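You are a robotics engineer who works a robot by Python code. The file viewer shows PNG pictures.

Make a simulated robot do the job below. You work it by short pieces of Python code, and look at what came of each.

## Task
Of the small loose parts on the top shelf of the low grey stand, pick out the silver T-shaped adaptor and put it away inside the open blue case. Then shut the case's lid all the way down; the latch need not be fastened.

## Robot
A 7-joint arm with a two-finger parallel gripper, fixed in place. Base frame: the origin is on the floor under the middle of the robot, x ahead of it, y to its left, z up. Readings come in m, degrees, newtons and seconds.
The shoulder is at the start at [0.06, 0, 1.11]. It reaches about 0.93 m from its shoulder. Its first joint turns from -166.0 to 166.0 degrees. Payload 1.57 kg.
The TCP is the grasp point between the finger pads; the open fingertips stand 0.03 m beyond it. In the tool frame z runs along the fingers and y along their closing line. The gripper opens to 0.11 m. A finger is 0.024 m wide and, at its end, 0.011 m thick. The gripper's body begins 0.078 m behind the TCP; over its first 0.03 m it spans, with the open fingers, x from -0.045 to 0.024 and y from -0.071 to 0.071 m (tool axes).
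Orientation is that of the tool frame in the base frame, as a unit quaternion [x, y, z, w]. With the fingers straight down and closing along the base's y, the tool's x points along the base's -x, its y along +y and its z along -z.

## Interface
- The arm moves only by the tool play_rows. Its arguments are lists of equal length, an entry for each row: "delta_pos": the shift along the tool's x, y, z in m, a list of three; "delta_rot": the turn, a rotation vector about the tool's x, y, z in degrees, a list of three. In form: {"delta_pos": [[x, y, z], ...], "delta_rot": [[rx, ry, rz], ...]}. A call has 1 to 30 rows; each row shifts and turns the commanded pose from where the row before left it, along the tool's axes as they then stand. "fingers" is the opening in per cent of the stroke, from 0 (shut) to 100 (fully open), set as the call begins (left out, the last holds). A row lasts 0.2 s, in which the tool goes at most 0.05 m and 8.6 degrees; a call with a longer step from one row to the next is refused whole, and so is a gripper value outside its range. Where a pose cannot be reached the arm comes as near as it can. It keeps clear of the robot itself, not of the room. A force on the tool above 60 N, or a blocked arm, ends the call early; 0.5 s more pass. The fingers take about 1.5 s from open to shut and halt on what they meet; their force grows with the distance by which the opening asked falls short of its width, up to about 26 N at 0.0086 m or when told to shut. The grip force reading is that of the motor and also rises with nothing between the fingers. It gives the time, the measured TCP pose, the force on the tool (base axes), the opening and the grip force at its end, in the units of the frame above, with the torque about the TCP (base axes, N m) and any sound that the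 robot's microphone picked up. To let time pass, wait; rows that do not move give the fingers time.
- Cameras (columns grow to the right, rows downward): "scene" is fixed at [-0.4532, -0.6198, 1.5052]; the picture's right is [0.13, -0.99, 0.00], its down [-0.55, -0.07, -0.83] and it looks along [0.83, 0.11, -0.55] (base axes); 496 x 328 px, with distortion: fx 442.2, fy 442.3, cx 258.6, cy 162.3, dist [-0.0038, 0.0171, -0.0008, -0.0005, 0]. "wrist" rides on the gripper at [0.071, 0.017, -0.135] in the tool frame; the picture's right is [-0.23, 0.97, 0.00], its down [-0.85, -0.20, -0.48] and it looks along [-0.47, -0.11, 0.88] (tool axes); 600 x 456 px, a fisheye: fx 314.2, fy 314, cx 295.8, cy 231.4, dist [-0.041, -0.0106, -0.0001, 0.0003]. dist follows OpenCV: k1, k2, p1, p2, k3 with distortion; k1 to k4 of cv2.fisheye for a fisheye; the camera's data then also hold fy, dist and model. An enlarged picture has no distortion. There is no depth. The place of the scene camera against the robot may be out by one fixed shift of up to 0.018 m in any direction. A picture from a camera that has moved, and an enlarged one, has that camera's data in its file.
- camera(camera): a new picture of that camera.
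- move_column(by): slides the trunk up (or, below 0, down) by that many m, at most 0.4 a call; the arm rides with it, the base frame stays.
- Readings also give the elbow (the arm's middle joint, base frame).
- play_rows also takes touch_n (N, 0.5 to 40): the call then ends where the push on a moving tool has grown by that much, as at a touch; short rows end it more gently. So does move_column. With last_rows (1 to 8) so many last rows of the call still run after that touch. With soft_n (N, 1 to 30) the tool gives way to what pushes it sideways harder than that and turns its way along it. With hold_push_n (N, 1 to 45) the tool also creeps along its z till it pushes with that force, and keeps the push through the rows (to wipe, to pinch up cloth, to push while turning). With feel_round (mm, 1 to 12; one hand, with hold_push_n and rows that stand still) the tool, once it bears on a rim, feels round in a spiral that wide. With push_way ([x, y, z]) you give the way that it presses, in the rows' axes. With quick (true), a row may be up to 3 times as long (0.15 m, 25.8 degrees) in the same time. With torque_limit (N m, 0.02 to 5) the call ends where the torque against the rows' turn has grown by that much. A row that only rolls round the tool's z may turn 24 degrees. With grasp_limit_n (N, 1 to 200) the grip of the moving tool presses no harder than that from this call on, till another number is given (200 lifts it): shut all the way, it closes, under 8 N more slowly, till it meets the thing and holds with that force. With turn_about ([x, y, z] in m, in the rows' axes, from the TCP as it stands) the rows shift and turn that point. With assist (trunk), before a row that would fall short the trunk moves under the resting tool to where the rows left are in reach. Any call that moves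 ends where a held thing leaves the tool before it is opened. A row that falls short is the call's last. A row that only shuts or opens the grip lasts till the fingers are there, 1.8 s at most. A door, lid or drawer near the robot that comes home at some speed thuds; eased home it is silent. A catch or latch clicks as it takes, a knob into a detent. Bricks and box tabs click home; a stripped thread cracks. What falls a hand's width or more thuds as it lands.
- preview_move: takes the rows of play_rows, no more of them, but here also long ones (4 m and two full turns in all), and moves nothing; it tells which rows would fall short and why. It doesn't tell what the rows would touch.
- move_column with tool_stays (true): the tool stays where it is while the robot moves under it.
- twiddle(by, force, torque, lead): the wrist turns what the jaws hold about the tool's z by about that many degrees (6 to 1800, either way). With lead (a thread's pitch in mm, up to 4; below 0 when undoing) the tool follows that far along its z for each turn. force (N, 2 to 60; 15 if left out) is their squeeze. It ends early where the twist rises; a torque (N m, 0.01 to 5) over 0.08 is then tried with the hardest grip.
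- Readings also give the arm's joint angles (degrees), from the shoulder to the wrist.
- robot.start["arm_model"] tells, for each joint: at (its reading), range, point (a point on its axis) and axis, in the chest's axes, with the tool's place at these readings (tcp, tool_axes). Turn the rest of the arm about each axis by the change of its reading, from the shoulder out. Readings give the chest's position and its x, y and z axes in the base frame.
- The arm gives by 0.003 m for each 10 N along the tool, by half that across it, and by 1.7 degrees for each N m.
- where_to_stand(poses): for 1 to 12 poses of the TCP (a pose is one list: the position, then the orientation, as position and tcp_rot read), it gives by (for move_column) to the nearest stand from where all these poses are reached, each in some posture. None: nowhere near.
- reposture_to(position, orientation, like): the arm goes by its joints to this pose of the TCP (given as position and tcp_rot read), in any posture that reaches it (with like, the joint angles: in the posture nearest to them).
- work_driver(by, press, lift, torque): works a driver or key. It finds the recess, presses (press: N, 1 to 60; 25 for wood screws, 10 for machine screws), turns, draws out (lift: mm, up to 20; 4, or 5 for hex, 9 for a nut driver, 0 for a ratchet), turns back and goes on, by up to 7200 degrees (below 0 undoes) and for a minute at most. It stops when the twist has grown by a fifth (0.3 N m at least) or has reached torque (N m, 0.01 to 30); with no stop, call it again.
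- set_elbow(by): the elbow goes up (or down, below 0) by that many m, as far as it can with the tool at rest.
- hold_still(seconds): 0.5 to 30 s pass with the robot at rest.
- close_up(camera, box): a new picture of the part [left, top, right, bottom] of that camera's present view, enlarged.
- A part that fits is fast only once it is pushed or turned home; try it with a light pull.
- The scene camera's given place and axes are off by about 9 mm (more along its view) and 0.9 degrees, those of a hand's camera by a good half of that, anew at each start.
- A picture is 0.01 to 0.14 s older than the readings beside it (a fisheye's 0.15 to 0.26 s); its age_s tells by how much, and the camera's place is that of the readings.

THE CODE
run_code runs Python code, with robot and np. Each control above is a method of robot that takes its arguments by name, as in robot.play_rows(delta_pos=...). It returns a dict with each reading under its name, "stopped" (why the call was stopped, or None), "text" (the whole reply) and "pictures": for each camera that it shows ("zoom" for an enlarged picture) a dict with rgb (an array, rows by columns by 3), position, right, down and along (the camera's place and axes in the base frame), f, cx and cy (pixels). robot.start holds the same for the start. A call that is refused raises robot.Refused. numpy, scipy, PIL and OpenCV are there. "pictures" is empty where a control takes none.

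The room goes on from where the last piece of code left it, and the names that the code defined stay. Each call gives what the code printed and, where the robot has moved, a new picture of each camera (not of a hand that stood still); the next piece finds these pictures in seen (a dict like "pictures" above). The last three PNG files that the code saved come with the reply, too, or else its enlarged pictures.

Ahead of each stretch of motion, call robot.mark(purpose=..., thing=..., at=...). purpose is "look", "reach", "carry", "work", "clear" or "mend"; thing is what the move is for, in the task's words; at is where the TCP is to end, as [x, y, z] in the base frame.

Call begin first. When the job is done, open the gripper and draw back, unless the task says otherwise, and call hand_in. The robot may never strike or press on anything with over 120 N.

Request:
begin()

```text
The code runs in /workdir/runs/start0.
clock: 0.0
position: [-0.0805, -0.4245, 1.2034]
tcp_rot: [0.0, 1.0, 0.0, 0.001]
wrist_force: [-0.8, -0.6, 0.0]
moment: [-0.01, 0.0, 0.01]
width: 0.1101
grip_force: 0.0
joint angles: [109.4, 1.6, 12.1, 76.5, -6.8, 89.9, -102.6]
elbow: [0.0323, -0.0731, 1.4093]
trunk travel left (down, up): [-0.517, 0.073]
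chest position: [0.0002, 0.0005, 1.1107]
chest axes: [[1.0, -0.0002, 0.0001], [0.0002, 1.0, 0.0], [-0.0001, 0.0, 1.0]]
at 0 s; pictures: scene, wrist
```

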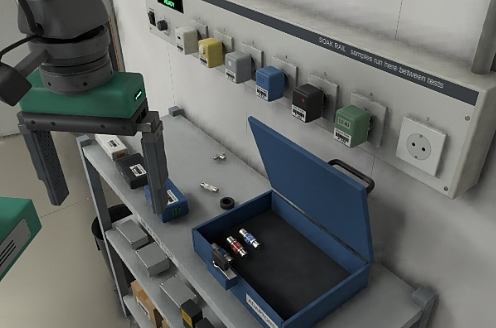

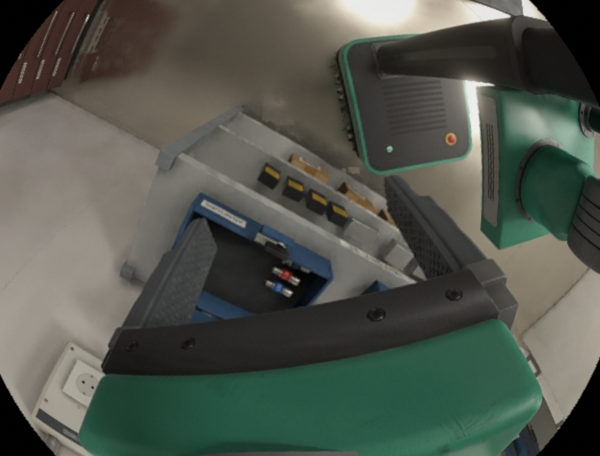

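```python
import json
print(robot.start.keys())
print({k:v for k,v in robot.start.items() if k not in ('pictures','text')})
for k,p in robot.start['pictures'].items():
    print(k,{a:b for a,b in p.items() if a!='rgb'})
r=robot.close_up(camera='scene',box=[170,130,270,230])
print({a:b for a,b in r['pictures']['zoom'].items() if a!='rgb'}, r['pictures']['zoom']['rgb'].shape)
z1=r['pictures']['zoom']
r=robot.close_up(camera='scene',box=[170,100,420,328])
z2=r['pictures']['zoom']
```

```text
dict_keys(['stopped', 'text', 'clock', 'position', 'tcp_rot', 'wrist_force', 'moment', 'width', 'grip_force', 'joint angles', 'elbow', 'trunk travel left (down, up)', 'chest position', 'chest axes', 'pictures', 'arm_model'])
{'stopped': None, 'clock': 0.0, 'position': [-0.0805, -0.4245, 1.2034], 'tcp_rot': [0.0, 1.0, 0.0, 0.001], 'wrist_force': [-0.8, -0.6, 0.0], 'moment': [-0.01, 0.0, 0.01], 'width': 0.1101, 'grip_force': 0.0, 'joint angles': [109.4, 1.6, 12.1, 76.5, -6.8, 89.9, -102.6], 'elbow': [0.0323, -0.0731, 1.4093], 'trunk travel left (down, up)': [-0.517, 0.073], 'chest position': [0.0002, 0.0005, 1.1107], 'chest axes': [[1.0, -0.0002, 0.0001], [0.0002, 1.0, 0.0], [-0.0001, 0.0, 1.0]], 'arm_model': {'at': [109.41, 1.55, 12.07, 76.48, -6.76, 89.9, -102.63], 'range': [[-164.0, 164.0], [-84.0, 118.0], [-26.0, 95.0], [2.0, 147.0], [-84.0, 84.0], [-115.0, 115.0], [-172.0, 172.0]], 'point': [[0.06, 0.0, -0.164], [0.0601, 0.0, 0.0001], [0.0587, -0.004, 0.1564], [0.0344, -0.0727, 0.2997], [-0.0629, -0.349, 0.3363], [-0.0798, -0.4244, 0.3362], [-0.0798, -0.4244, 0.2662]], 'axis': [[-0.0001, 0.0, -1.0], [0.9432, -0.3323, 0.0], [0.9432, -0.3323, 0.0], [0.9432, -0.3323, 0.0], [0.0005, 0.0016, -1.0], [0.9757, -0.219, 0.0002], [0.0001, -0.0001, -1.0]], 'slides': [False, False, False, False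, False, False, False], 'tcp': [-0.0798, -0.4244, 0.0932], 'tool_axes': [[-1.0, 0.0003, -0.0001], [0.0003, 1.0, -0.0001], [0.0001, -0.0001, -1.0]]}}
scene {'position': array([-0.4532, -0.6198,  1.5052]), 'right': array([ 0.1265, -0.992 ,  0.    ]), 'down': array([-0.5494, -0.0701, -0.8326]), 'along': array([ 0.8259,  0.1054, -0.5538]), 'f': 442.2, 'cx': 258.6, 'cy': 162.3, 'fy': 442.3, 'dist': array([-0.0038,  0.0171, -0.0008, -0.0005,  0.    ]), 'model': 'radial', 'age_s': 0.085}
wrist {'position': array([-0.1507, -0.407 ,  1.3372]), 'right': array([2.282e-01, 9.736e-01, 5.000e-04]), 'down': array([ 0.8547, -0.2007,  0.4788]), 'along': array([ 0.4663, -0.1088, -0.8779]), 'f': 314.2, 'cx': 295.8, 'cy': 231.4, 'fy': 314.0, 'dist': array([-0.041 , -0.0106, -0.0001,  0.0003]), 'model': 'fisheye', 'age_s': 0.161}
{'position': array([-0.4532, -0.6198,  1.5052]), 'right': array([ 0.1265, -0.992 ,  0.    ]), 'down': array([-0.5494, -0.0701, -0.8326]), 'along': array([ 0.8259,  0.1054, -0.5538]), 'f': 1433.1, 'cx': 373.0, 'cy': 104.6, 'age_s': 0.085} (324, 496, 3)
at 0 s; pictures: 002_zoom.png, 003_zoom.png
```

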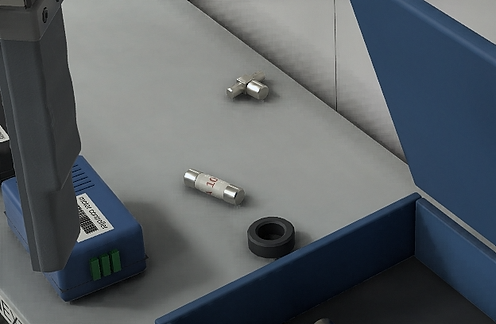

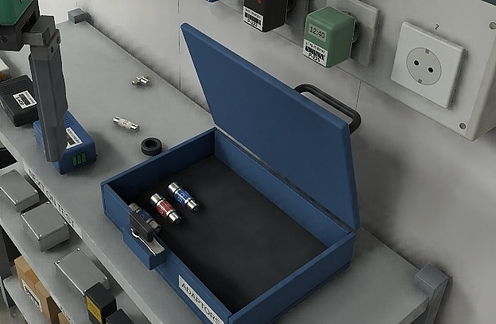

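```python
import cv2
from PIL import Image
zs={}
for n,b in dict(t=[200,143,240,170],h=[310,140,400,210],l=[190,220,290,300]).items():
    r=robot.close_up(camera='scene',box=b); zs[n]=r['pictures']['zoom']
    print(n,{a:b for a,b in zs[n].items() if a in('f','cx','cy')}, zs[n]['rgb'].shape)
```

```text
t {'f': 5310.2, 'cx': 711.0, 'cy': 231.7} (324, 496, 3)
h {'f': 2046.2, 'cx': -198.5, 'cy': 103.0} (324, 496, 3)
l {'f': 1790.2, 'cx': 323.0, 'cy': -233.9} (324, 496, 3)
at 0 s; pictures: 004_zoom.png, 005_zoom.png, 006_zoom.png
```

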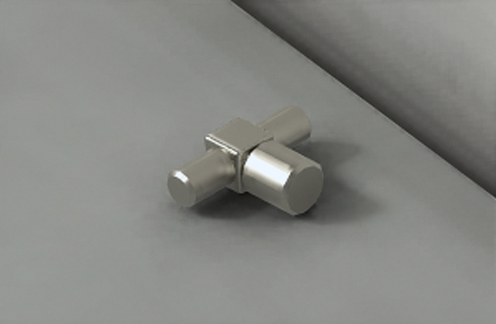

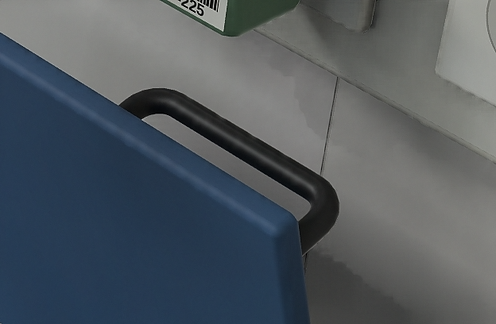

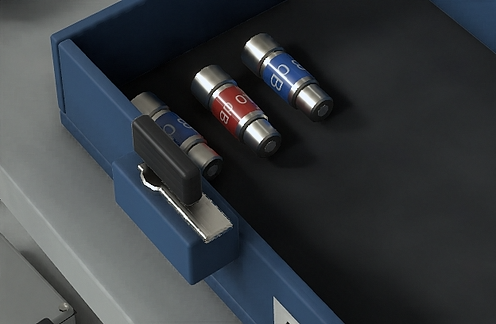

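```python
for n,b in dict(w1=[150,160,360,330],w2=[100,90,420,330]).items():
    r=robot.close_up(camera='wrist',box=b); zs[n]=r['pictures']['zoom']
    print(n,{a:b for a,b in zs[n].items() if a!='rgb'}, zs[n]['rgb'].shape)
S0=robot.start['pictures']['scene'];W0=robot.start['pictures']['wrist']
Image.fromarray(S0['rgb']).resize((1488,984),Image.LANCZOS).save('s0.png')
```

```text
w1 {'position': array([-0.1507, -0.407 ,  1.3372]), 'right': array([2.282e-01, 9.736e-01, 5.000e-04]), 'down': array([ 0.8547, -0.2007,  0.4788]), 'along': array([ 0.4663, -0.1088, -0.8779]), 'f': 805.6, 'cx': 425.9, 'cy': 257.9, 'age_s': 0.161} (600, 600, 3)
w2 {'position': array([-0.1507, -0.407 ,  1.3372]), 'right': array([2.282e-01, 9.736e-01, 5.000e-04]), 'down': array([ 0.8547, -0.2007,  0.4788]), 'along': array([ 0.4663, -0.1088, -0.8779]), 'f': 467.9, 'cx': 384.5, 'cy': 347.5, 'age_s': 0.161} (600, 600, 3)
at 0 s; pictures: s0.png
```

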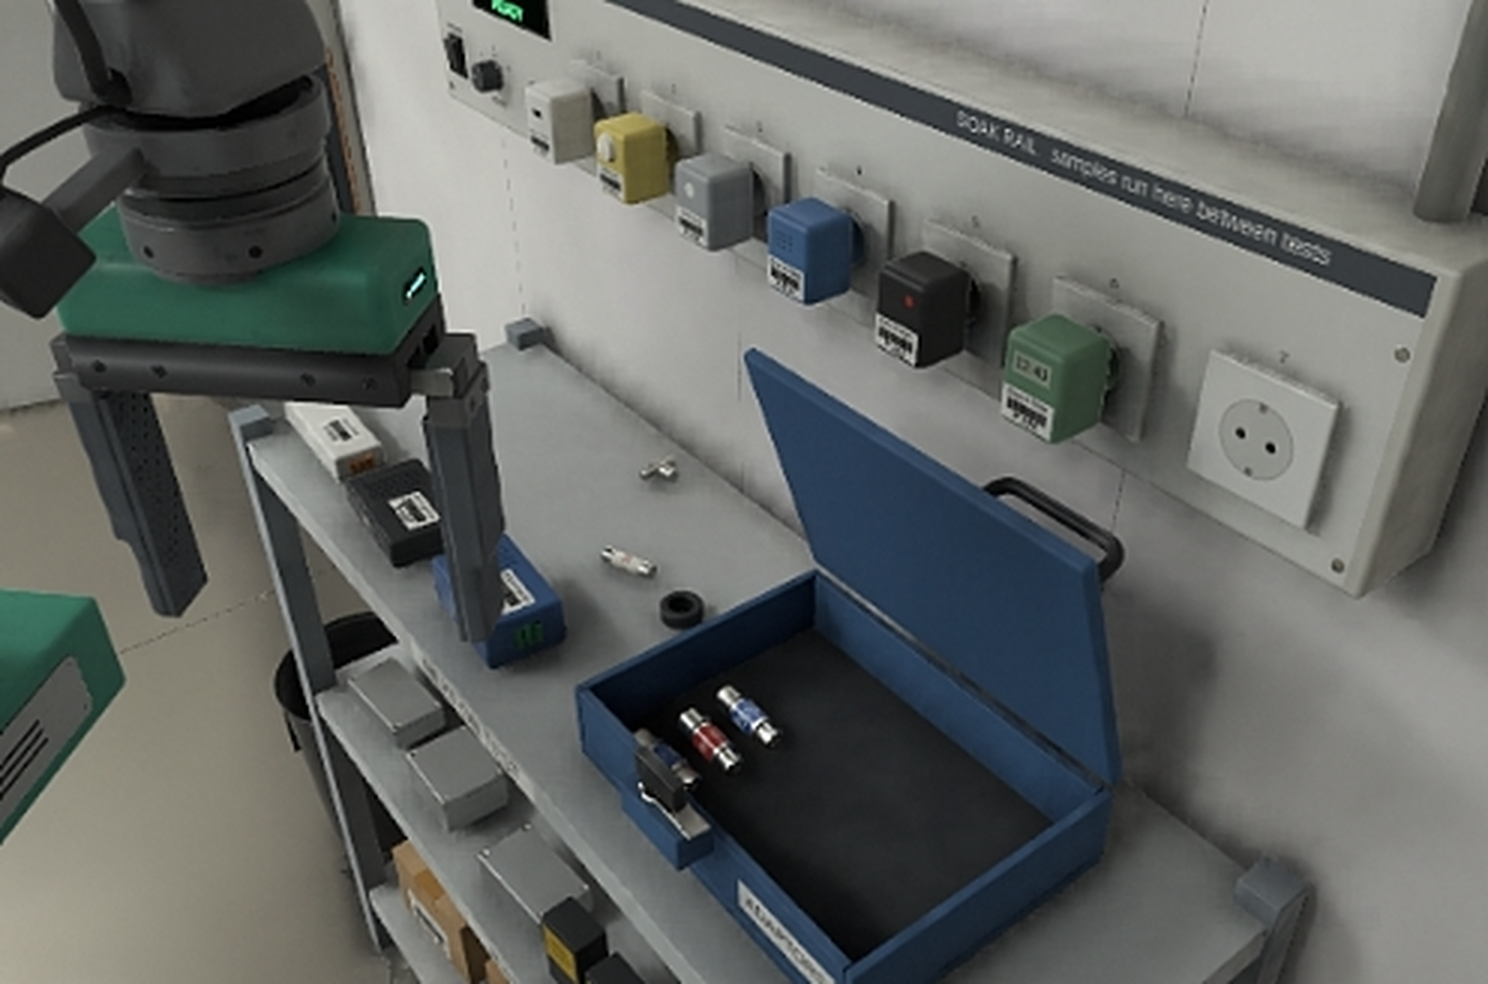

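```python
Image.fromarray(zs['w1']['rgb']).resize((1200,1200),Image.LANCZOS).save('w1.png')
Image.fromarray(zs['w2']['rgb']).resize((1200,1200),Image.LANCZOS).save('w2.png')
Image.fromarray(z2['rgb']).resize((1488,972),Image.LANCZOS).save('z2.png')
print({a:b for a,b in z2.items() if a in('f','cx','cy')})
```

```text
{'f': 628.6, 'cx': 196.1, 'cy': 88.4}
at 0 s; pictures: w1.png, w2.png, z2.png
```

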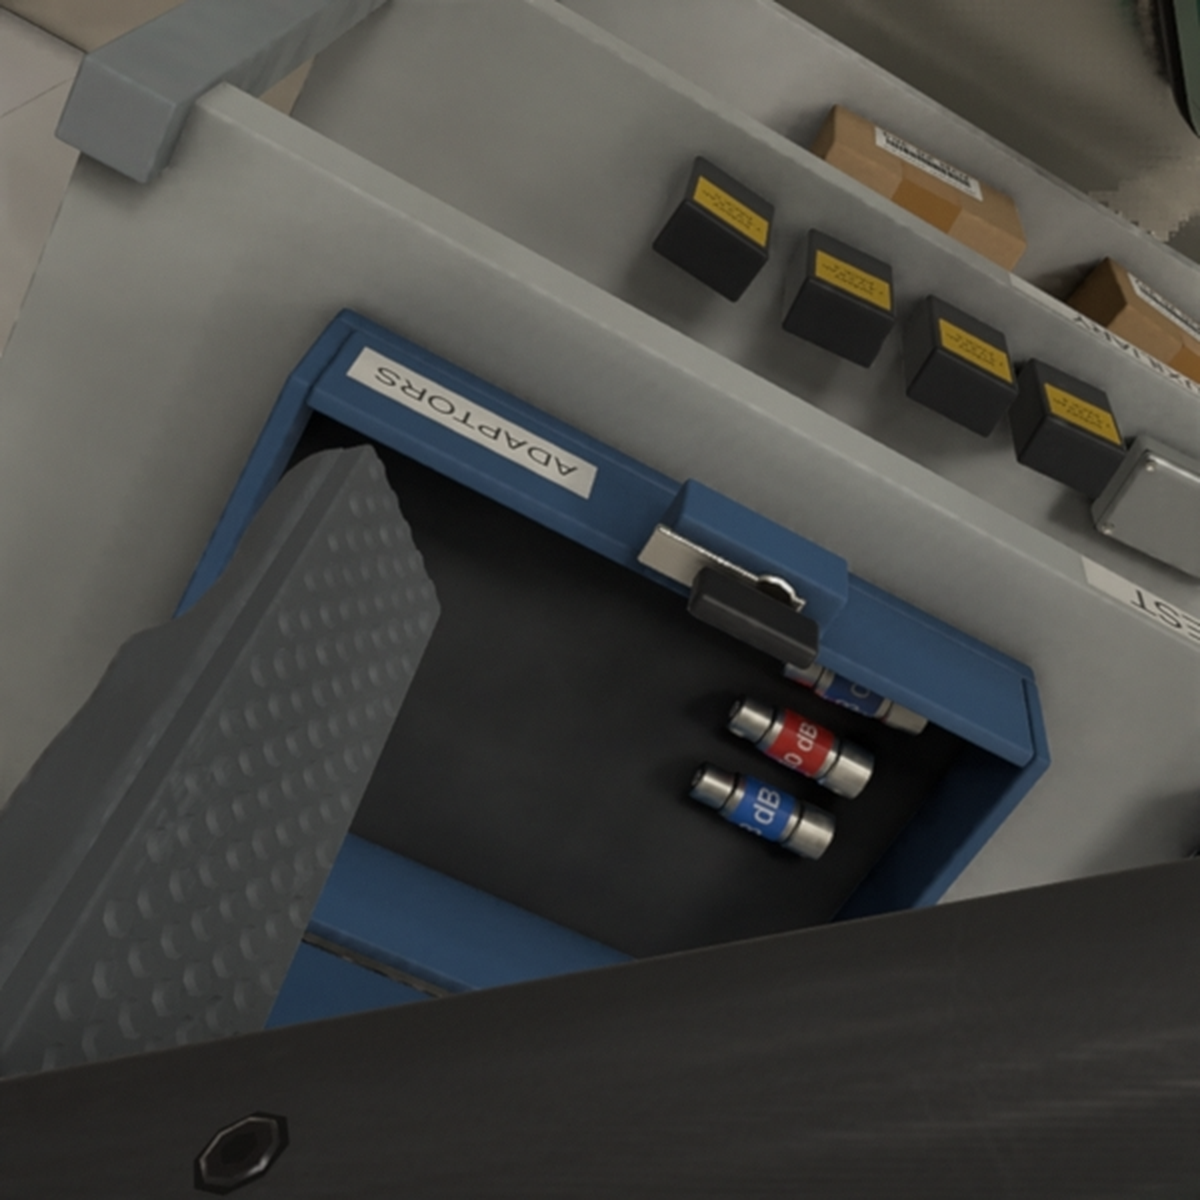

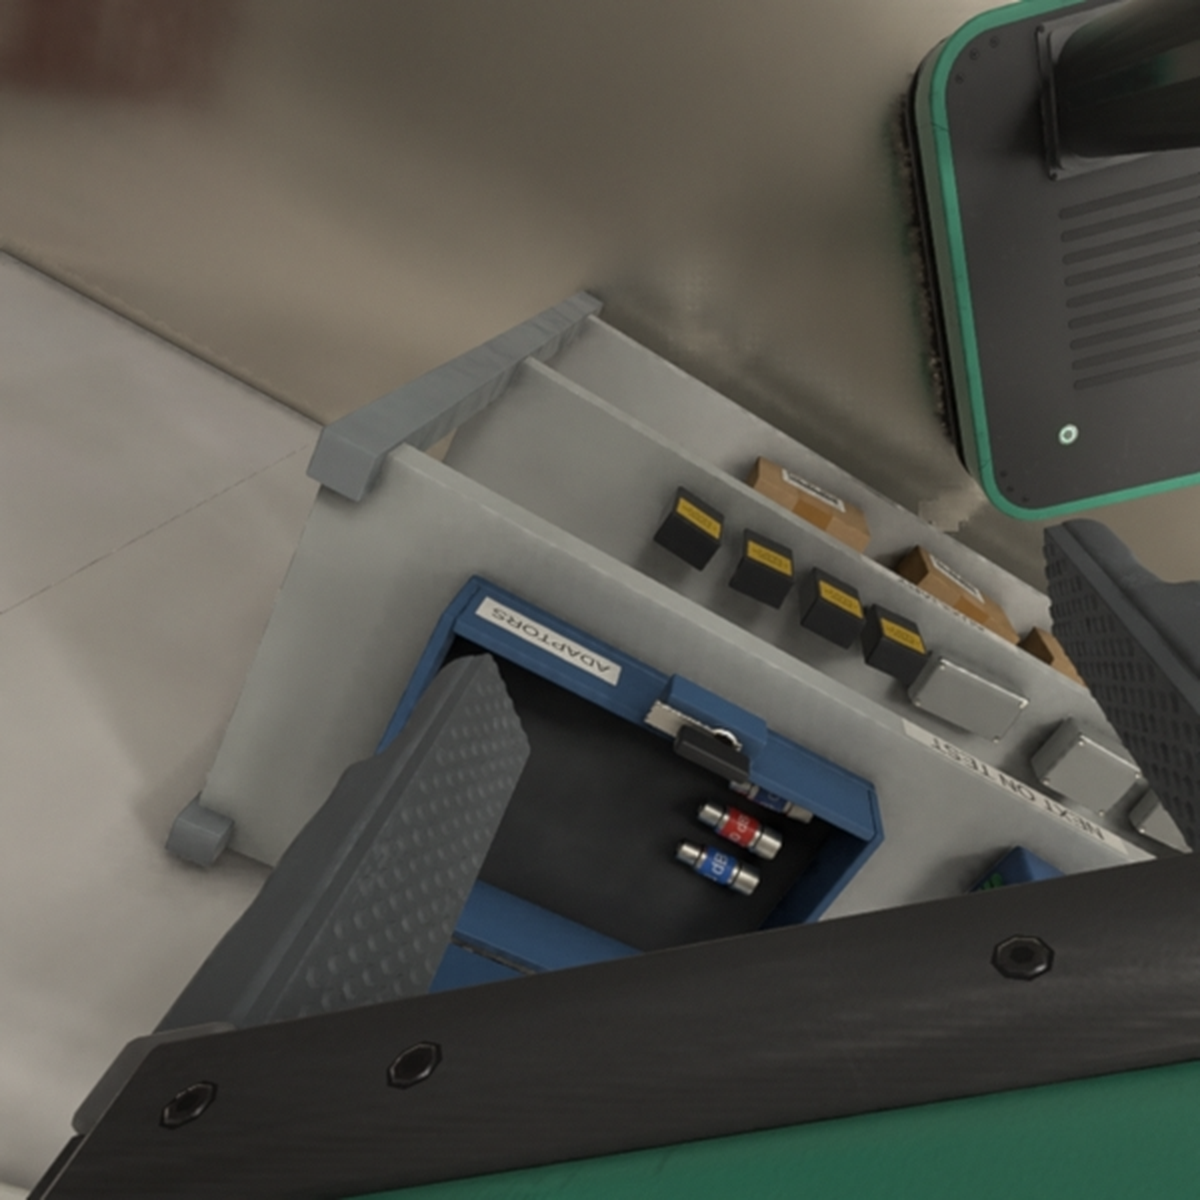

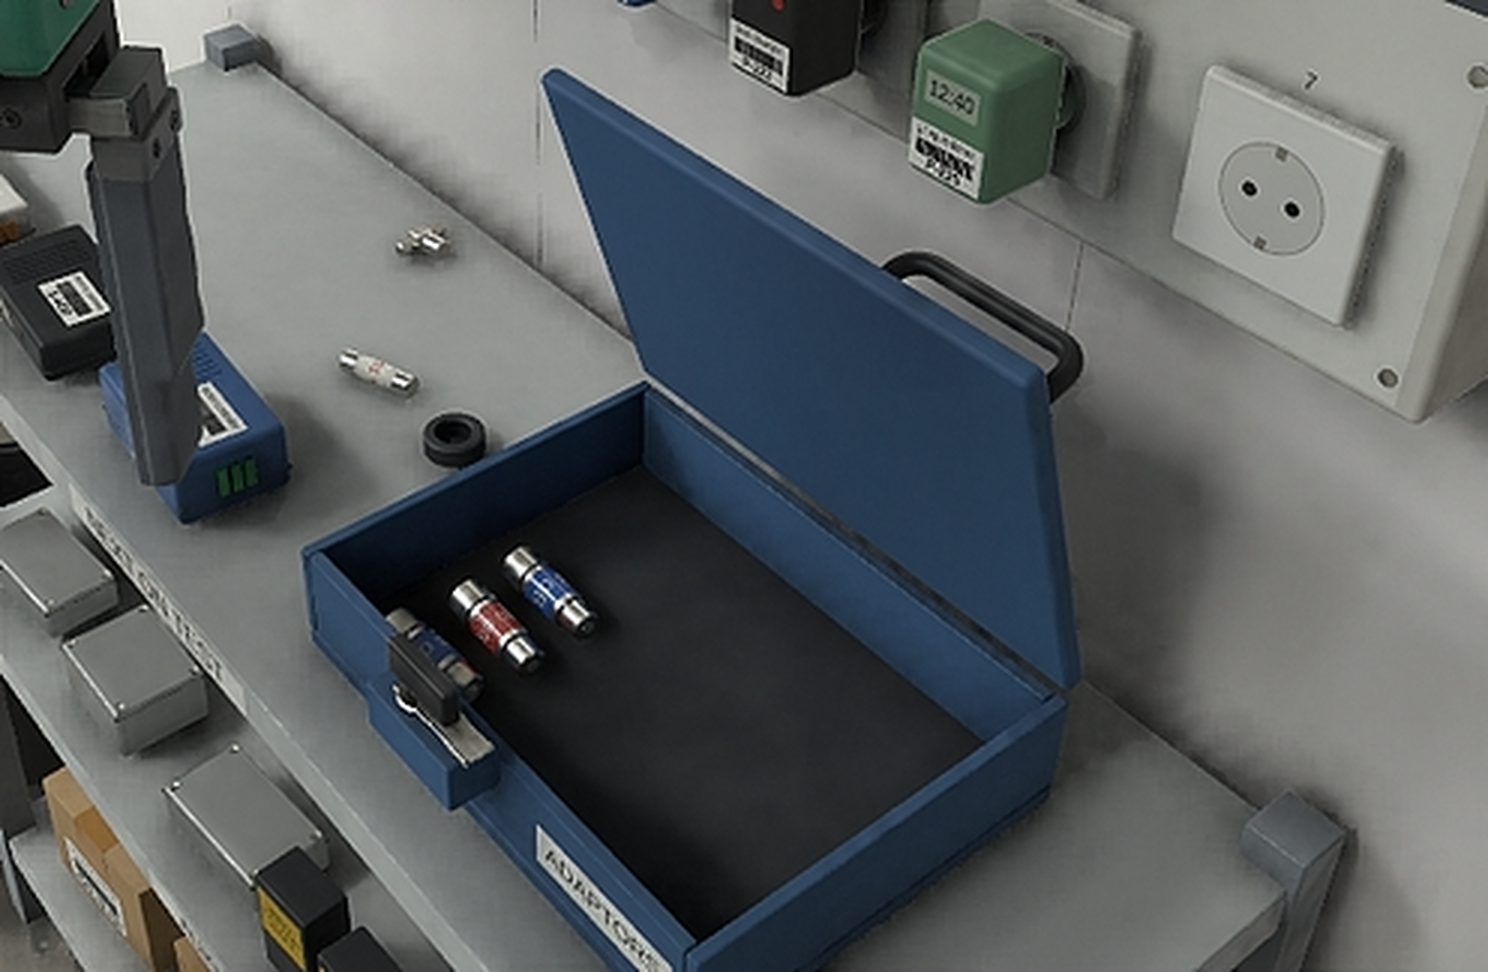

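```python
from scipy.spatial.transform import Rotation as Rot
np.set_printoptions(precision=4,suppress=True)
def ray(p,uv,s=1):
    u=(uv[0]+.5)/s-.5; v=(uv[1]+.5)/s-.5
    K=np.array([[p['f'],0,p['cx']],[0,p.get('fy',p['f']),p['cy']],[0,0,1]])
    pt=np.array([[[u,v]]],float)
    if p.get('model')=='fisheye': x,y=cv2.fisheye.undistortPoints(pt,K,np.array(p['dist'],float))[0,0]
    elif p.get('model'): x,y=cv2.undistortPoints(pt,K,np.array(p['dist'],float))[0,0]
    else: x,y=(u-p['cx'])/p['f'],(v-p['cy'])/p['f']
    d=np.array(p['right'])*x+np.array(p['down'])*y+np.array(p['along'])
    return np.array(p['position']),d/np.linalg.norm(d)
def tri(*rs):
    A=sum(np.eye(3)-np.outer(d,d) for o,d in rs); b=sum((np.eye(3)-np.outer(d,d))@o for o,d in rs)
    X=np.linalg.solve(A,b)
    return X,[round(float(np.linalg.norm(np.cross(X-o,d))),4) for o,d in rs]
def onz(r,z):
    o,d=r; return o+d*(z-o[2])/d[2]
def onplane(r,p0,n):
    o,d=r; return o+d*((np.array(p0)-o)@n)/(d@n)
def proj(p,X,s=1):
    X=np.atleast_2d(X)-p['position']; c=np.c_[X@p['right'],X@p['down'],X@p['along']]
    K=np.array([[p['f'],0,p['cx']],[0,p.get('fy',p['f']),p['cy']],[0,0,1]])
    if p.get('model')=='fisheye': uv=cv2.fisheye.projectPoints(c[None],np.zeros(3),np.zeros(3),K,np.array(p['dist'],float))[0][0]
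    else: uv=cv2.projectPoints(c,np.zeros(3),np.zeros(3),K,np.array(p.get('dist',np.zeros(5)),float))[0][:,0]
    return (uv+.5)*s-.5
w1,w2=zs['w1'],zs['w2']
for n,a,w,b in [('FLtop',(303,552),w1,(1049,763)),('FRtop',(692,965),w1,(290,380)),('FLbot',(312,640),w1,(1033,668)),('blue',(548,590),w1,(762,810)),('red',(495,625),w1,(803,745)),('latchbot',(450,809),w1,(690,480)),('label',(537,825),w1,(588,498)),('post',(1295,830),w2,(195,842)),('next',(243,690),w1,(1085,583))]:
    print(n,*tri(ray(z2,a,3),ray(w,b,2)))
```

```text
FLtop [ 0.1572 -0.4154  0.9358] [0.0036, 0.0036]
FRtop [-0.0081 -0.6055  0.9044] [0.0064, 0.0064]
FLbot [ 0.1597 -0.4148  0.8794] [0.0042, 0.0042]
blue [ 0.1913 -0.5189  0.891 ] [0.0016, 0.0016]
red [ 0.168  -0.4981  0.8892] [0.0022, 0.0022]
latchbot [ 0.0513 -0.5022  0.9039] [0.0052, 0.0052]
label [ 0.0543 -0.5367  0.8956] [0.0049, 0.0049]
post [ 0.1282 -0.8551  0.8484] [0.001, 0.001]
next [ 0.1325 -0.3907  0.8734] [0.0061, 0.0061]
at 0 s; pictures: none, as the robot has not moved
```

```python
for z in (0.86,0.88):
  print('z',z)
  print('T',onz(ray(zs['t'],(240,155)),z+.007))
  for n,a in dict(fuse=(378,372),ring=(455,440),back1=(268,70),back2=(630,340),back3=(1250,805),front1=(0,395),front2=(485,965),FLb=(312,640),BRb=(1050,795)).items(): print(n,onz(ray(z2,a,3),z))
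  for n,a in dict(FL=(303,552),FR=(692,965),BL=(645,381),BR=(1067,702)).items(): print(n,onz(ray(z2,a,3),z+.05))
  for n,a in dict(e1=(181,189),e2=(298,121),stem=(305,190)).items(): print(n,onz(ray(zs['t'],a),z+.007))
r=robot.close_up(camera='scene',box=[0,60,190,230]); zs['g']=r['pictures']['zoom']
Image.fromarray(zs['g']['rgb']).resize((1488,972),Image.LANCZOS).save('g.png')
r=robot.close_up(camera='scene',box=[140,0,400,170]); zs['rail']=r['pictures']['zoom']
Image.fromarray(zs['rail']['rgb']).resize((1488,972),Image.LANCZOS).save('rail.png')
P0=np.array(robot.start['position'])
print(proj(zs['g'],[P0+[0,.0605,-.03],P0+[0,-.0605,-.03]],3))
```

```text
z 0.86
T [ 0.5158 -0.3908  0.867 ]
fuse [ 0.3858 -0.3914  0.86  ]
ring [ 0.3309 -0.4463  0.86  ]
back1 [ 0.7366 -0.2307  0.86  ]
back2 [ 0.4349 -0.5304  0.86  ]
back3 [ 0.1281 -0.8335  0.86  ]
front1 [ 0.338 -0.186  0.86 ]
front2 [ 0.0072 -0.5193  0.86  ]
FLb [ 0.1737 -0.4067  0.86  ]
BRb [ 0.1227 -0.7481  0.86  ]
FL [ 0.18  -0.405  0.91 ]
FR [-0.0189 -0.6023  0.91  ]
BL [ 0.3308 -0.5491  0.91  ]
BR [ 0.1299 -0.7491  0.91  ]
e1 [ 0.5006 -0.3807  0.867 ]
e2 [ 0.5313 -0.4009  0.867 ]
stem [ 0.5037 -0.4078  0.867 ]
z 0.88
T [ 0.4855 -0.398   0.887 ]
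fuse [ 0.3598 -0.3984  0.88  ]
ring [ 0.3066 -0.4516  0.88  ]
back1 [ 0.6997 -0.2428  0.88  ]
back2 [ 0.4074 -0.5332  0.88  ]
back3 [ 0.1101 -0.8268  0.88  ]
front1 [ 0.3135 -0.1994  0.88  ]
front2 [-0.0071 -0.5224  0.88  ]
FLb [ 0.1542 -0.4133  0.88  ]
BRb [ 0.1049 -0.7442  0.88  ]
FL [ 0.1588 -0.4122  0.93  ]
FR [-0.0335 -0.6029  0.93  ]
BL [ 0.3044 -0.5514  0.93  ]
BR [ 0.1103 -0.7447  0.93  ]
e1 [ 0.4707 -0.3882  0.887 ]
e2 [ 0.5004 -0.4077  0.887 ]
stem [ 0.4737 -0.4144  0.887 ]
[[ 471.5992  847.432 ]
 [1046.7924  896.4673]]
at 0 s; pictures: g.png, rail.png
```

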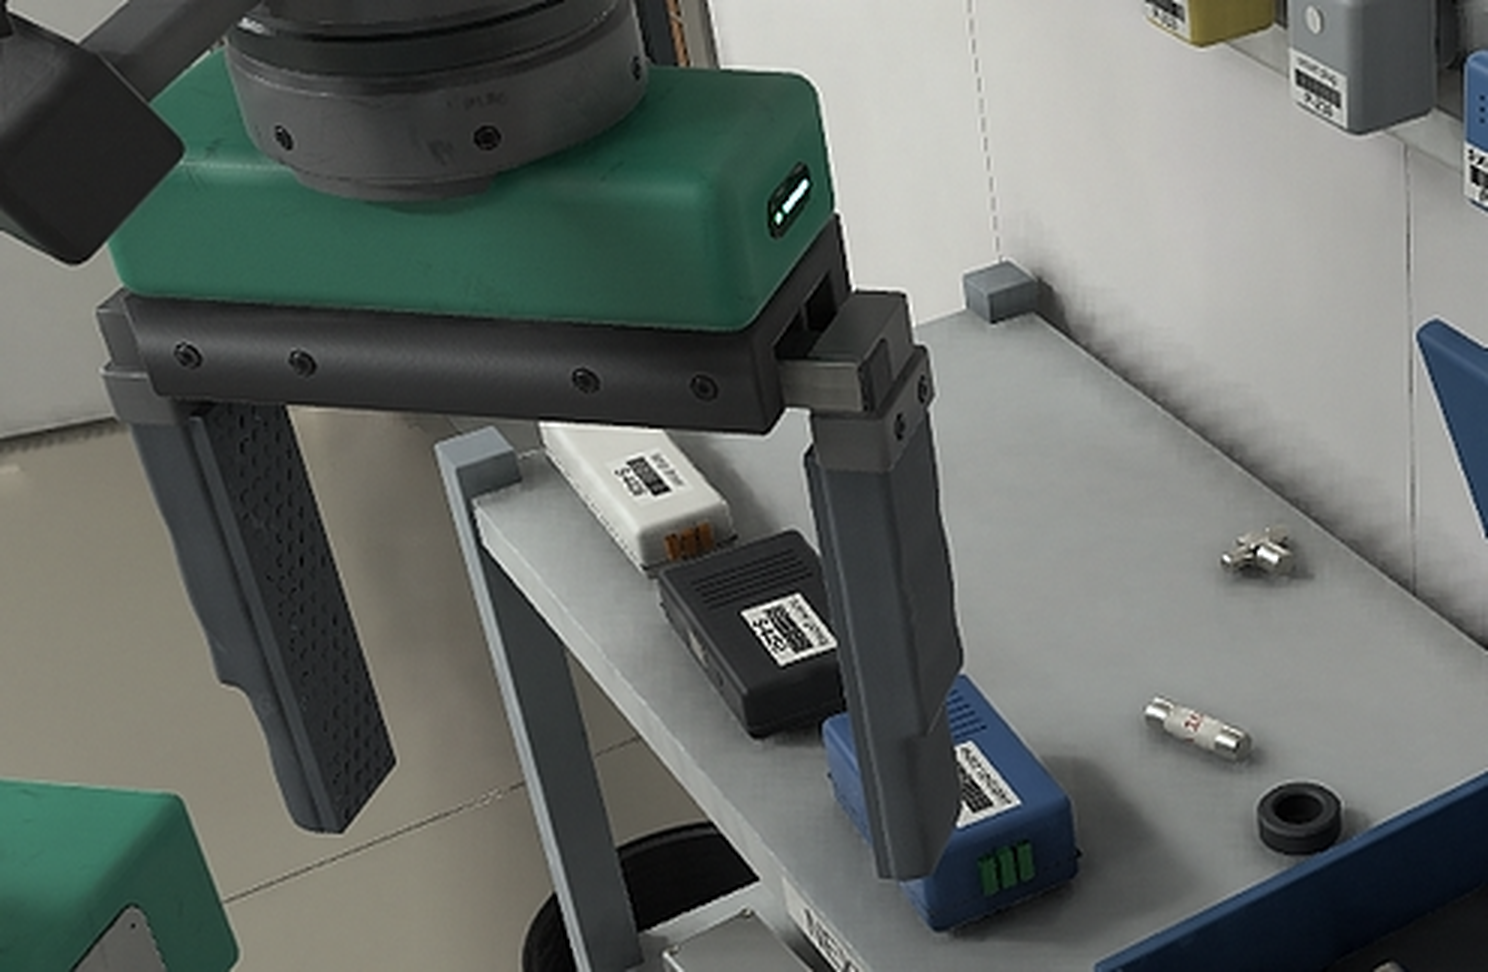

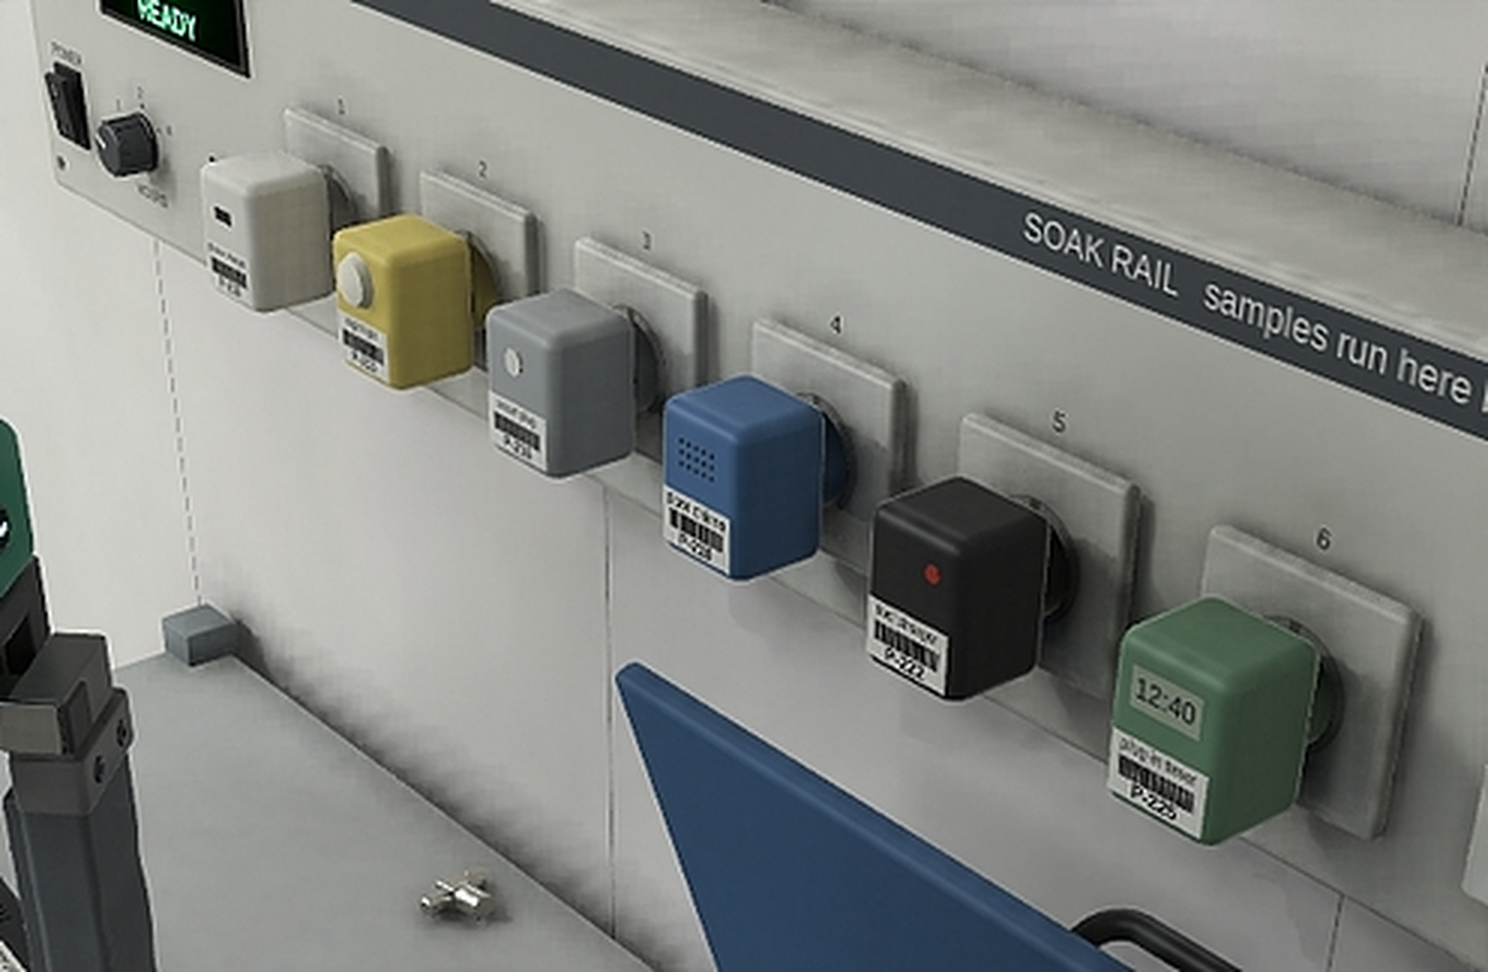

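```python
def zoom(cam,box,name,s=None):
    r=robot.close_up(camera=cam,box=box); p=r['pictures']['zoom']; zs[name]=p
    s=s or (3 if cam=='scene' else 2)
    h,w=p['rgb'].shape[:2]
    Image.fromarray(p['rgb']).resize((w*s,h*s),Image.LANCZOS).save(name+'.png'); return p
zoom('wrist',[30,335,130,435],'w3')
zoom('scene',[380,90,496,210],'s3')
Image.fromarray(W0['rgb']).resize((1500,1140),Image.LANCZOS).save('w0.png')
print(proj(w2,[P0+[dx,dy,-.03] for dx in(-.012,.012) for dy in (-.055,.055)],2))
```

```text
[[ 469.1956  621.5412]
 [1048.2868  492.4212]
 [ 513.8543  726.9185]
 [1059.549   612.9974]]
at 0 s; pictures: w3.png, s3.png, w0.png
```

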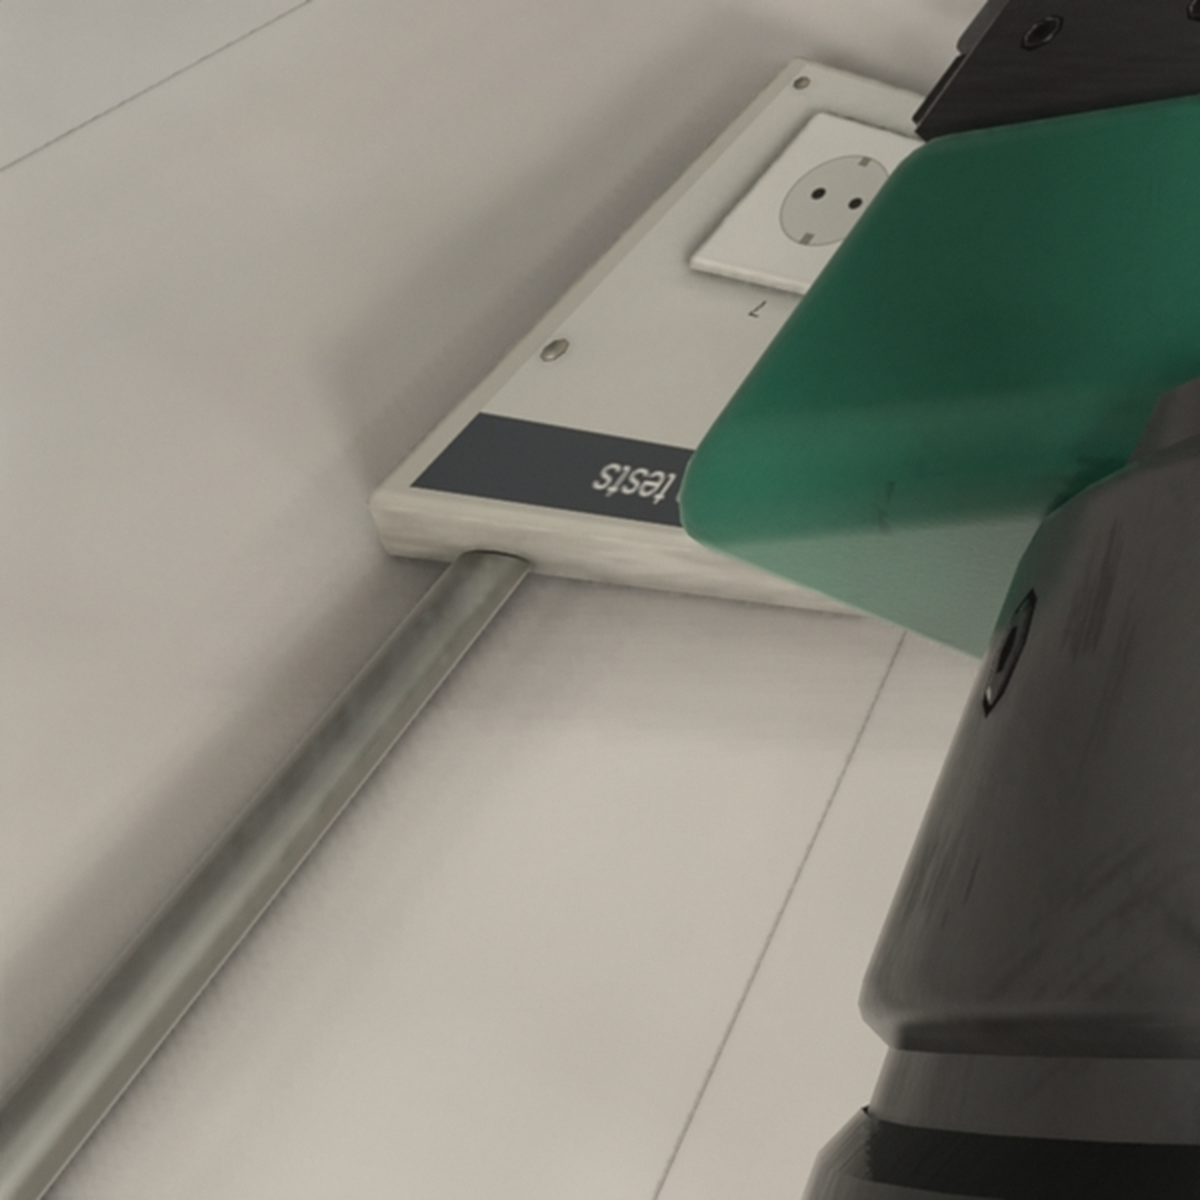

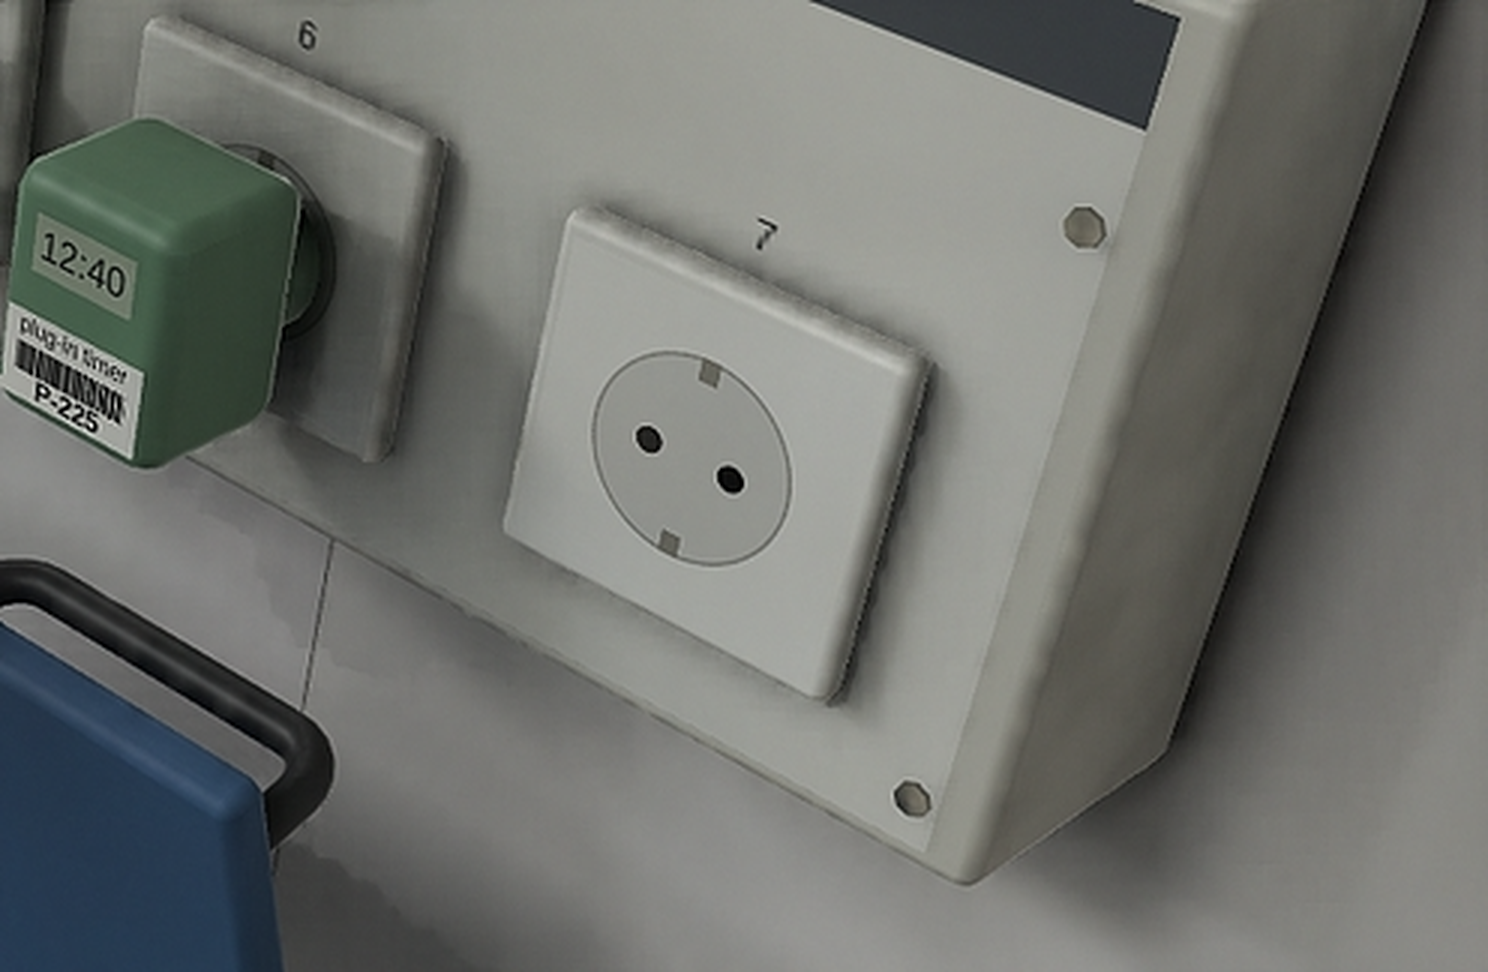

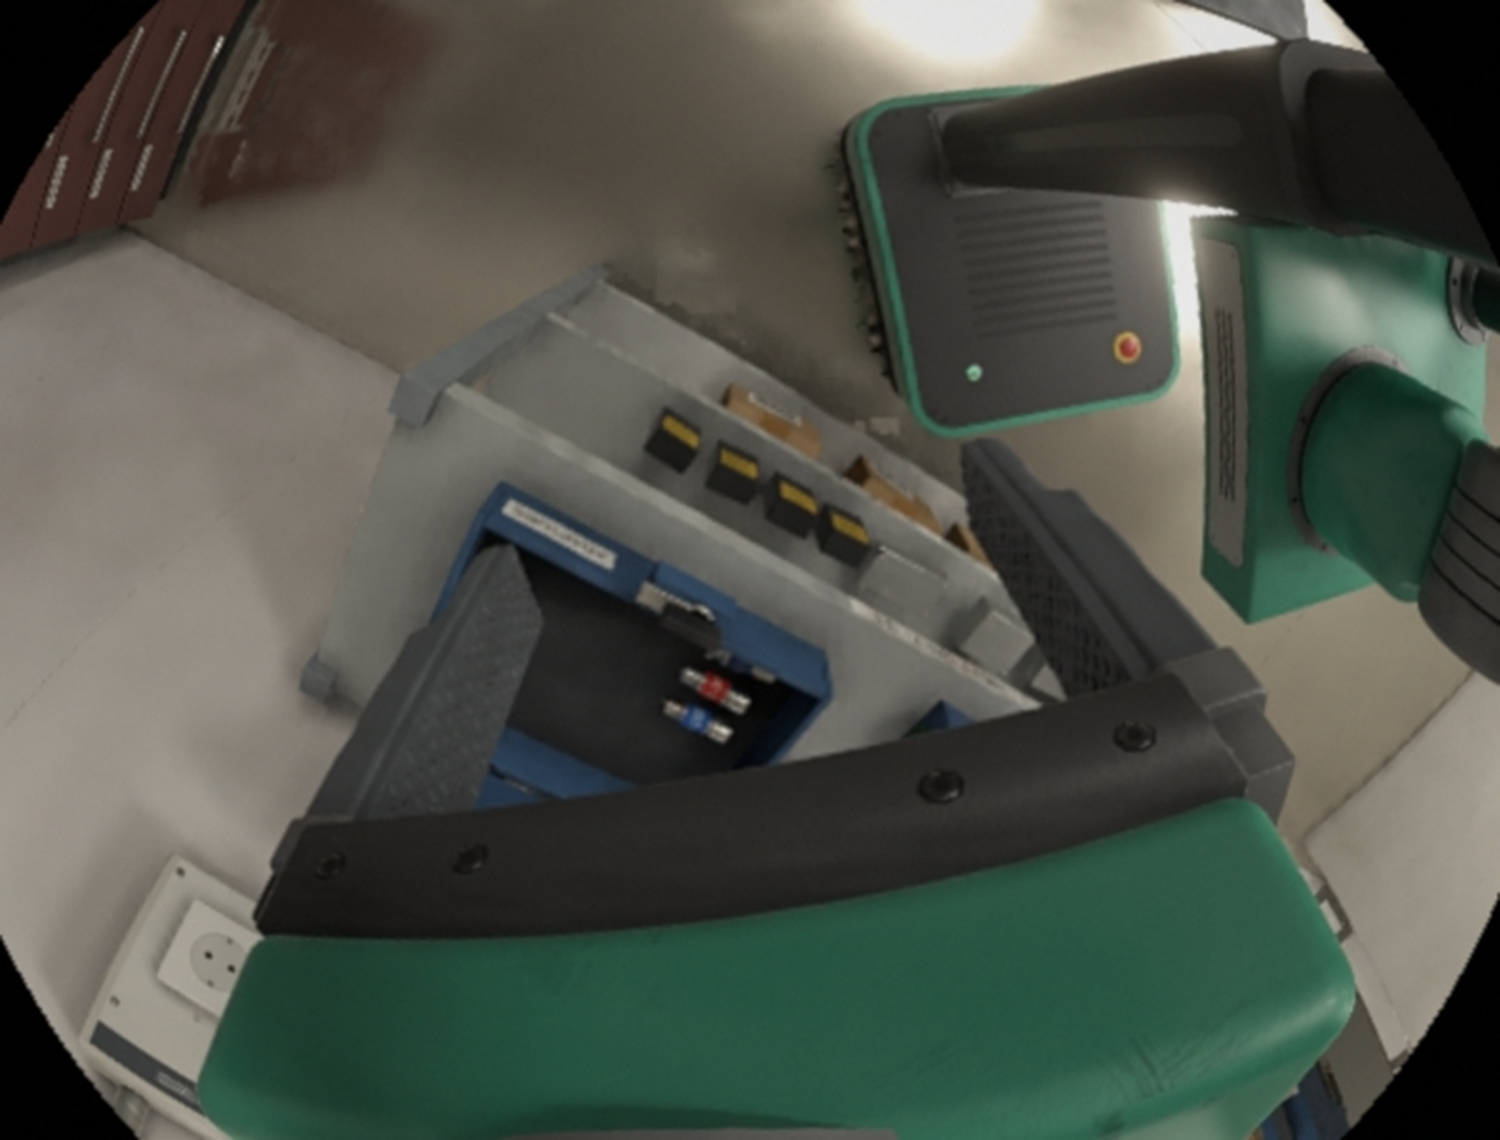

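```python
from scipy.optimize import least_squares
def pose(r): return np.array(r['position']),Rot.from_quat(r['tcp_rot']).as_matrix()
T0=pose(robot.start)
def is_scene(p): return np.allclose(p['position'],S0['position'],atol=1e-3)
cal=np.zeros(12)
def fix(p,c=None):
    c=cal if c is None else c
    d=c[:6] if is_scene(p) else c[6:12]
    M=np.c_[p['right'],p['down'],p['along']]
    q=dict(p); q['position']=p['position']+M@d[:3]; M2=M@Rot.from_rotvec(d[3:]).as_matrix()
    q['right'],q['down'],q['along']=M2.T; return q
def R_(p,uv,s): return ray(fix(p),uv,s)
g,s3,w3=zs['g'],zs['s3'],zs['w3']
OBS={ 'FLtop':[(z2,(303,552),3),(w1,(1049,763),2)],
 'FLbot':[(z2,(312,640),3),(w1,(1033,668),2)],
 'blue':[(zs['l'],(284,76),1),(w1,(762,810),2)],
 'red':[(zs['l'],(234,110),1),(w1,(803,745),2)],
 'latchbot':[(zs['l'],(192,284),1),(w1,(690,480),2)],
 'label':[(zs['l'],(273,296),1),(w1,(588,498),2)],
 'post':[(z2,(1293,829),3),(w2,(193,841),2)],
 'pinL':[(s3,(649,439),3),(w3,(855,203),2)],
 'pinR':[(s3,(730,480),3),(w3,(818,193),2)],
 'scrT':[(s3,(1084,228),3),(w3,(554,350),2)],
 'scrB':[(s3,(912,799),3),(w3,(801,82),2)],
 'strB':[(s3,(1146,130),3),(w3,(480,412),2)],
 'strT':[(s3,(1181,17),3),(w3,(410,487),2)],
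}
# tool points: function of tp=[sx,sz,y1,y2,fx,fz]
def toolpt(n,tp):
    return dict(a=[tp[0],tp[3],tp[1]],b=[tp[0],tp[2],tp[1]],c=[tp[0],-tp[2],tp[1]],d=[tp[0],-tp[3],tp[1]],
      pp=[tp[4],.055,tp[5]],pm=[-tp[4],.055,tp[5]],mp=[tp[4],-.055,tp[5]],mm=[-tp[4],-.055,tp[5]])[n]
TOBS=[('a',T0,g,(187,356),3),('b',T0,g,(302,363),3),('c',T0,g,(586,380),3),('d',T0,g,(704,387),3),
 ('a',T0,W0,(1134,735),2.5),('b',T0,w2,(1023,957),2),('c',T0,w2,(414,1063),2),('d',T0,w2,(188,1102),2),
 ('pp',T0,g,(343,833),3),('pm',T0,g,(396,765),3),('mp',T0,w2,(492,657),2),('mm',T0,w2,(530,742),2),('pp',T0,w2,(1046,530),2)]
def BA(verbose=True):
    global cal,PT,TP
    names=list(OBS)
    X0=np.array([tri(*[R_(*o) for o in OBS[n]])[0] for n in names])
    tp0=np.array([.018,-.088,.028,.05,.01,.03])
    def camd(p,uv,s):
        M=np.c_[p['right'],p['down'],p['along']]; return (is_scene(p),np.array(p['position']),M,np.linalg.solve(M,ray(p,uv,s)[1]))
    O=[(i,camd(*o)) for i,n in enumerate(names) for o in OBS[n]]
    TO=[(n,T,camd(p,uv,s)) for n,T,p,uv,s in TOBS]
    def f(x):
        c=x[:12];tp=x[12:18];X=x[18:].reshape(-1,3);res=[]
        Rs=Rot.from_rotvec(c[3:6]).as_matrix();Rw=Rot.from_rotvec(c[9:12]).as_matrix()
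        def e(cd,P,extra=0.0005):
            sc,o,M,d=cd
            o=o+M@(c[:3] if sc else c[6:9]); dd=M@(Rs if sc else Rw)@d
            v=P-o; L=np.linalg.norm(v)
            return np.cross(v,dd)/np.hypot(extra,L*(0.0008 if sc else 0.002))
        for i,cd in O: res.append(e(cd,X[i]))
        for n,T,cd in TO: res.append(e(cd,T[0]+T[1]@toolpt(n,tp),0.001))
        res+= [c[:3]/.012,c[3:6]/.012,c[6:9]/.004,c[9:12]/.007,(tp-tp0)/np.array([.01,.01,.01,.01,.002,.001])]
        return np.concatenate(res)
    s=least_squares(f,np.r_[cal,tp0,X0.ravel()],loss='soft_l1')
    cal=s.x[:12].copy();TP=s.x[12:18];PT=dict(zip(names,s.x[18:].reshape(-1,3)))
    print('cost',s.cost,'cal',cal,'tp',TP)
    if verbose:
        for n in names: print(n,PT[n],tri(*[R_(*o) for o in OBS[n]])[1])
BA()
print(np.linalg.norm(PT['pinL']-PT['pinR']))
```

```text
cost 4.403967947169709 cal [ 0.0216  0.0072  0.0075 -0.0078  0.0026  0.0003 -0.0014 -0.0044 -0.0068
  0.0009 -0.0014  0.0036] tp [ 0.0234 -0.0854  0.0247  0.0449  0.0106  0.03  ]
FLtop [ 0.208  -0.4199  0.869 ] [0.0001, 0.0001]
FLbot [ 0.2061 -0.4198  0.8112] [0.0003, 0.0003]
blue [ 0.2316 -0.536   0.8336] [0.0002, 0.0002]
red [ 0.2076 -0.5132  0.8296] [0.0, 0.0]
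latchbot [ 0.0724 -0.5176  0.8564] [0.0, 0.0]
label [ 0.0722 -0.5541  0.8541] [0.0001, 0.0001]
post [ 0.1329 -0.8801  0.8274] [0.0001, 0.0001]
pinL [ 0.1394 -0.8012  1.1471] [0.0001, 0.0001]
pinR [ 0.1269 -0.8136  1.147 ] [0.0, 0.0]
scrT [ 0.1003 -0.851   1.2157] [0.0002, 0.0002]
scrB [ 0.1004 -0.851   1.098 ] [0.0002, 0.0002]
strB [ 0.0974 -0.8549  1.2351] [0.0001, 0.0001]
strT [ 0.0975 -0.855   1.2548] [0.0001, 0.0001]
0.01753438881138785
at 0 s; pictures: none, as the robot has not moved
```

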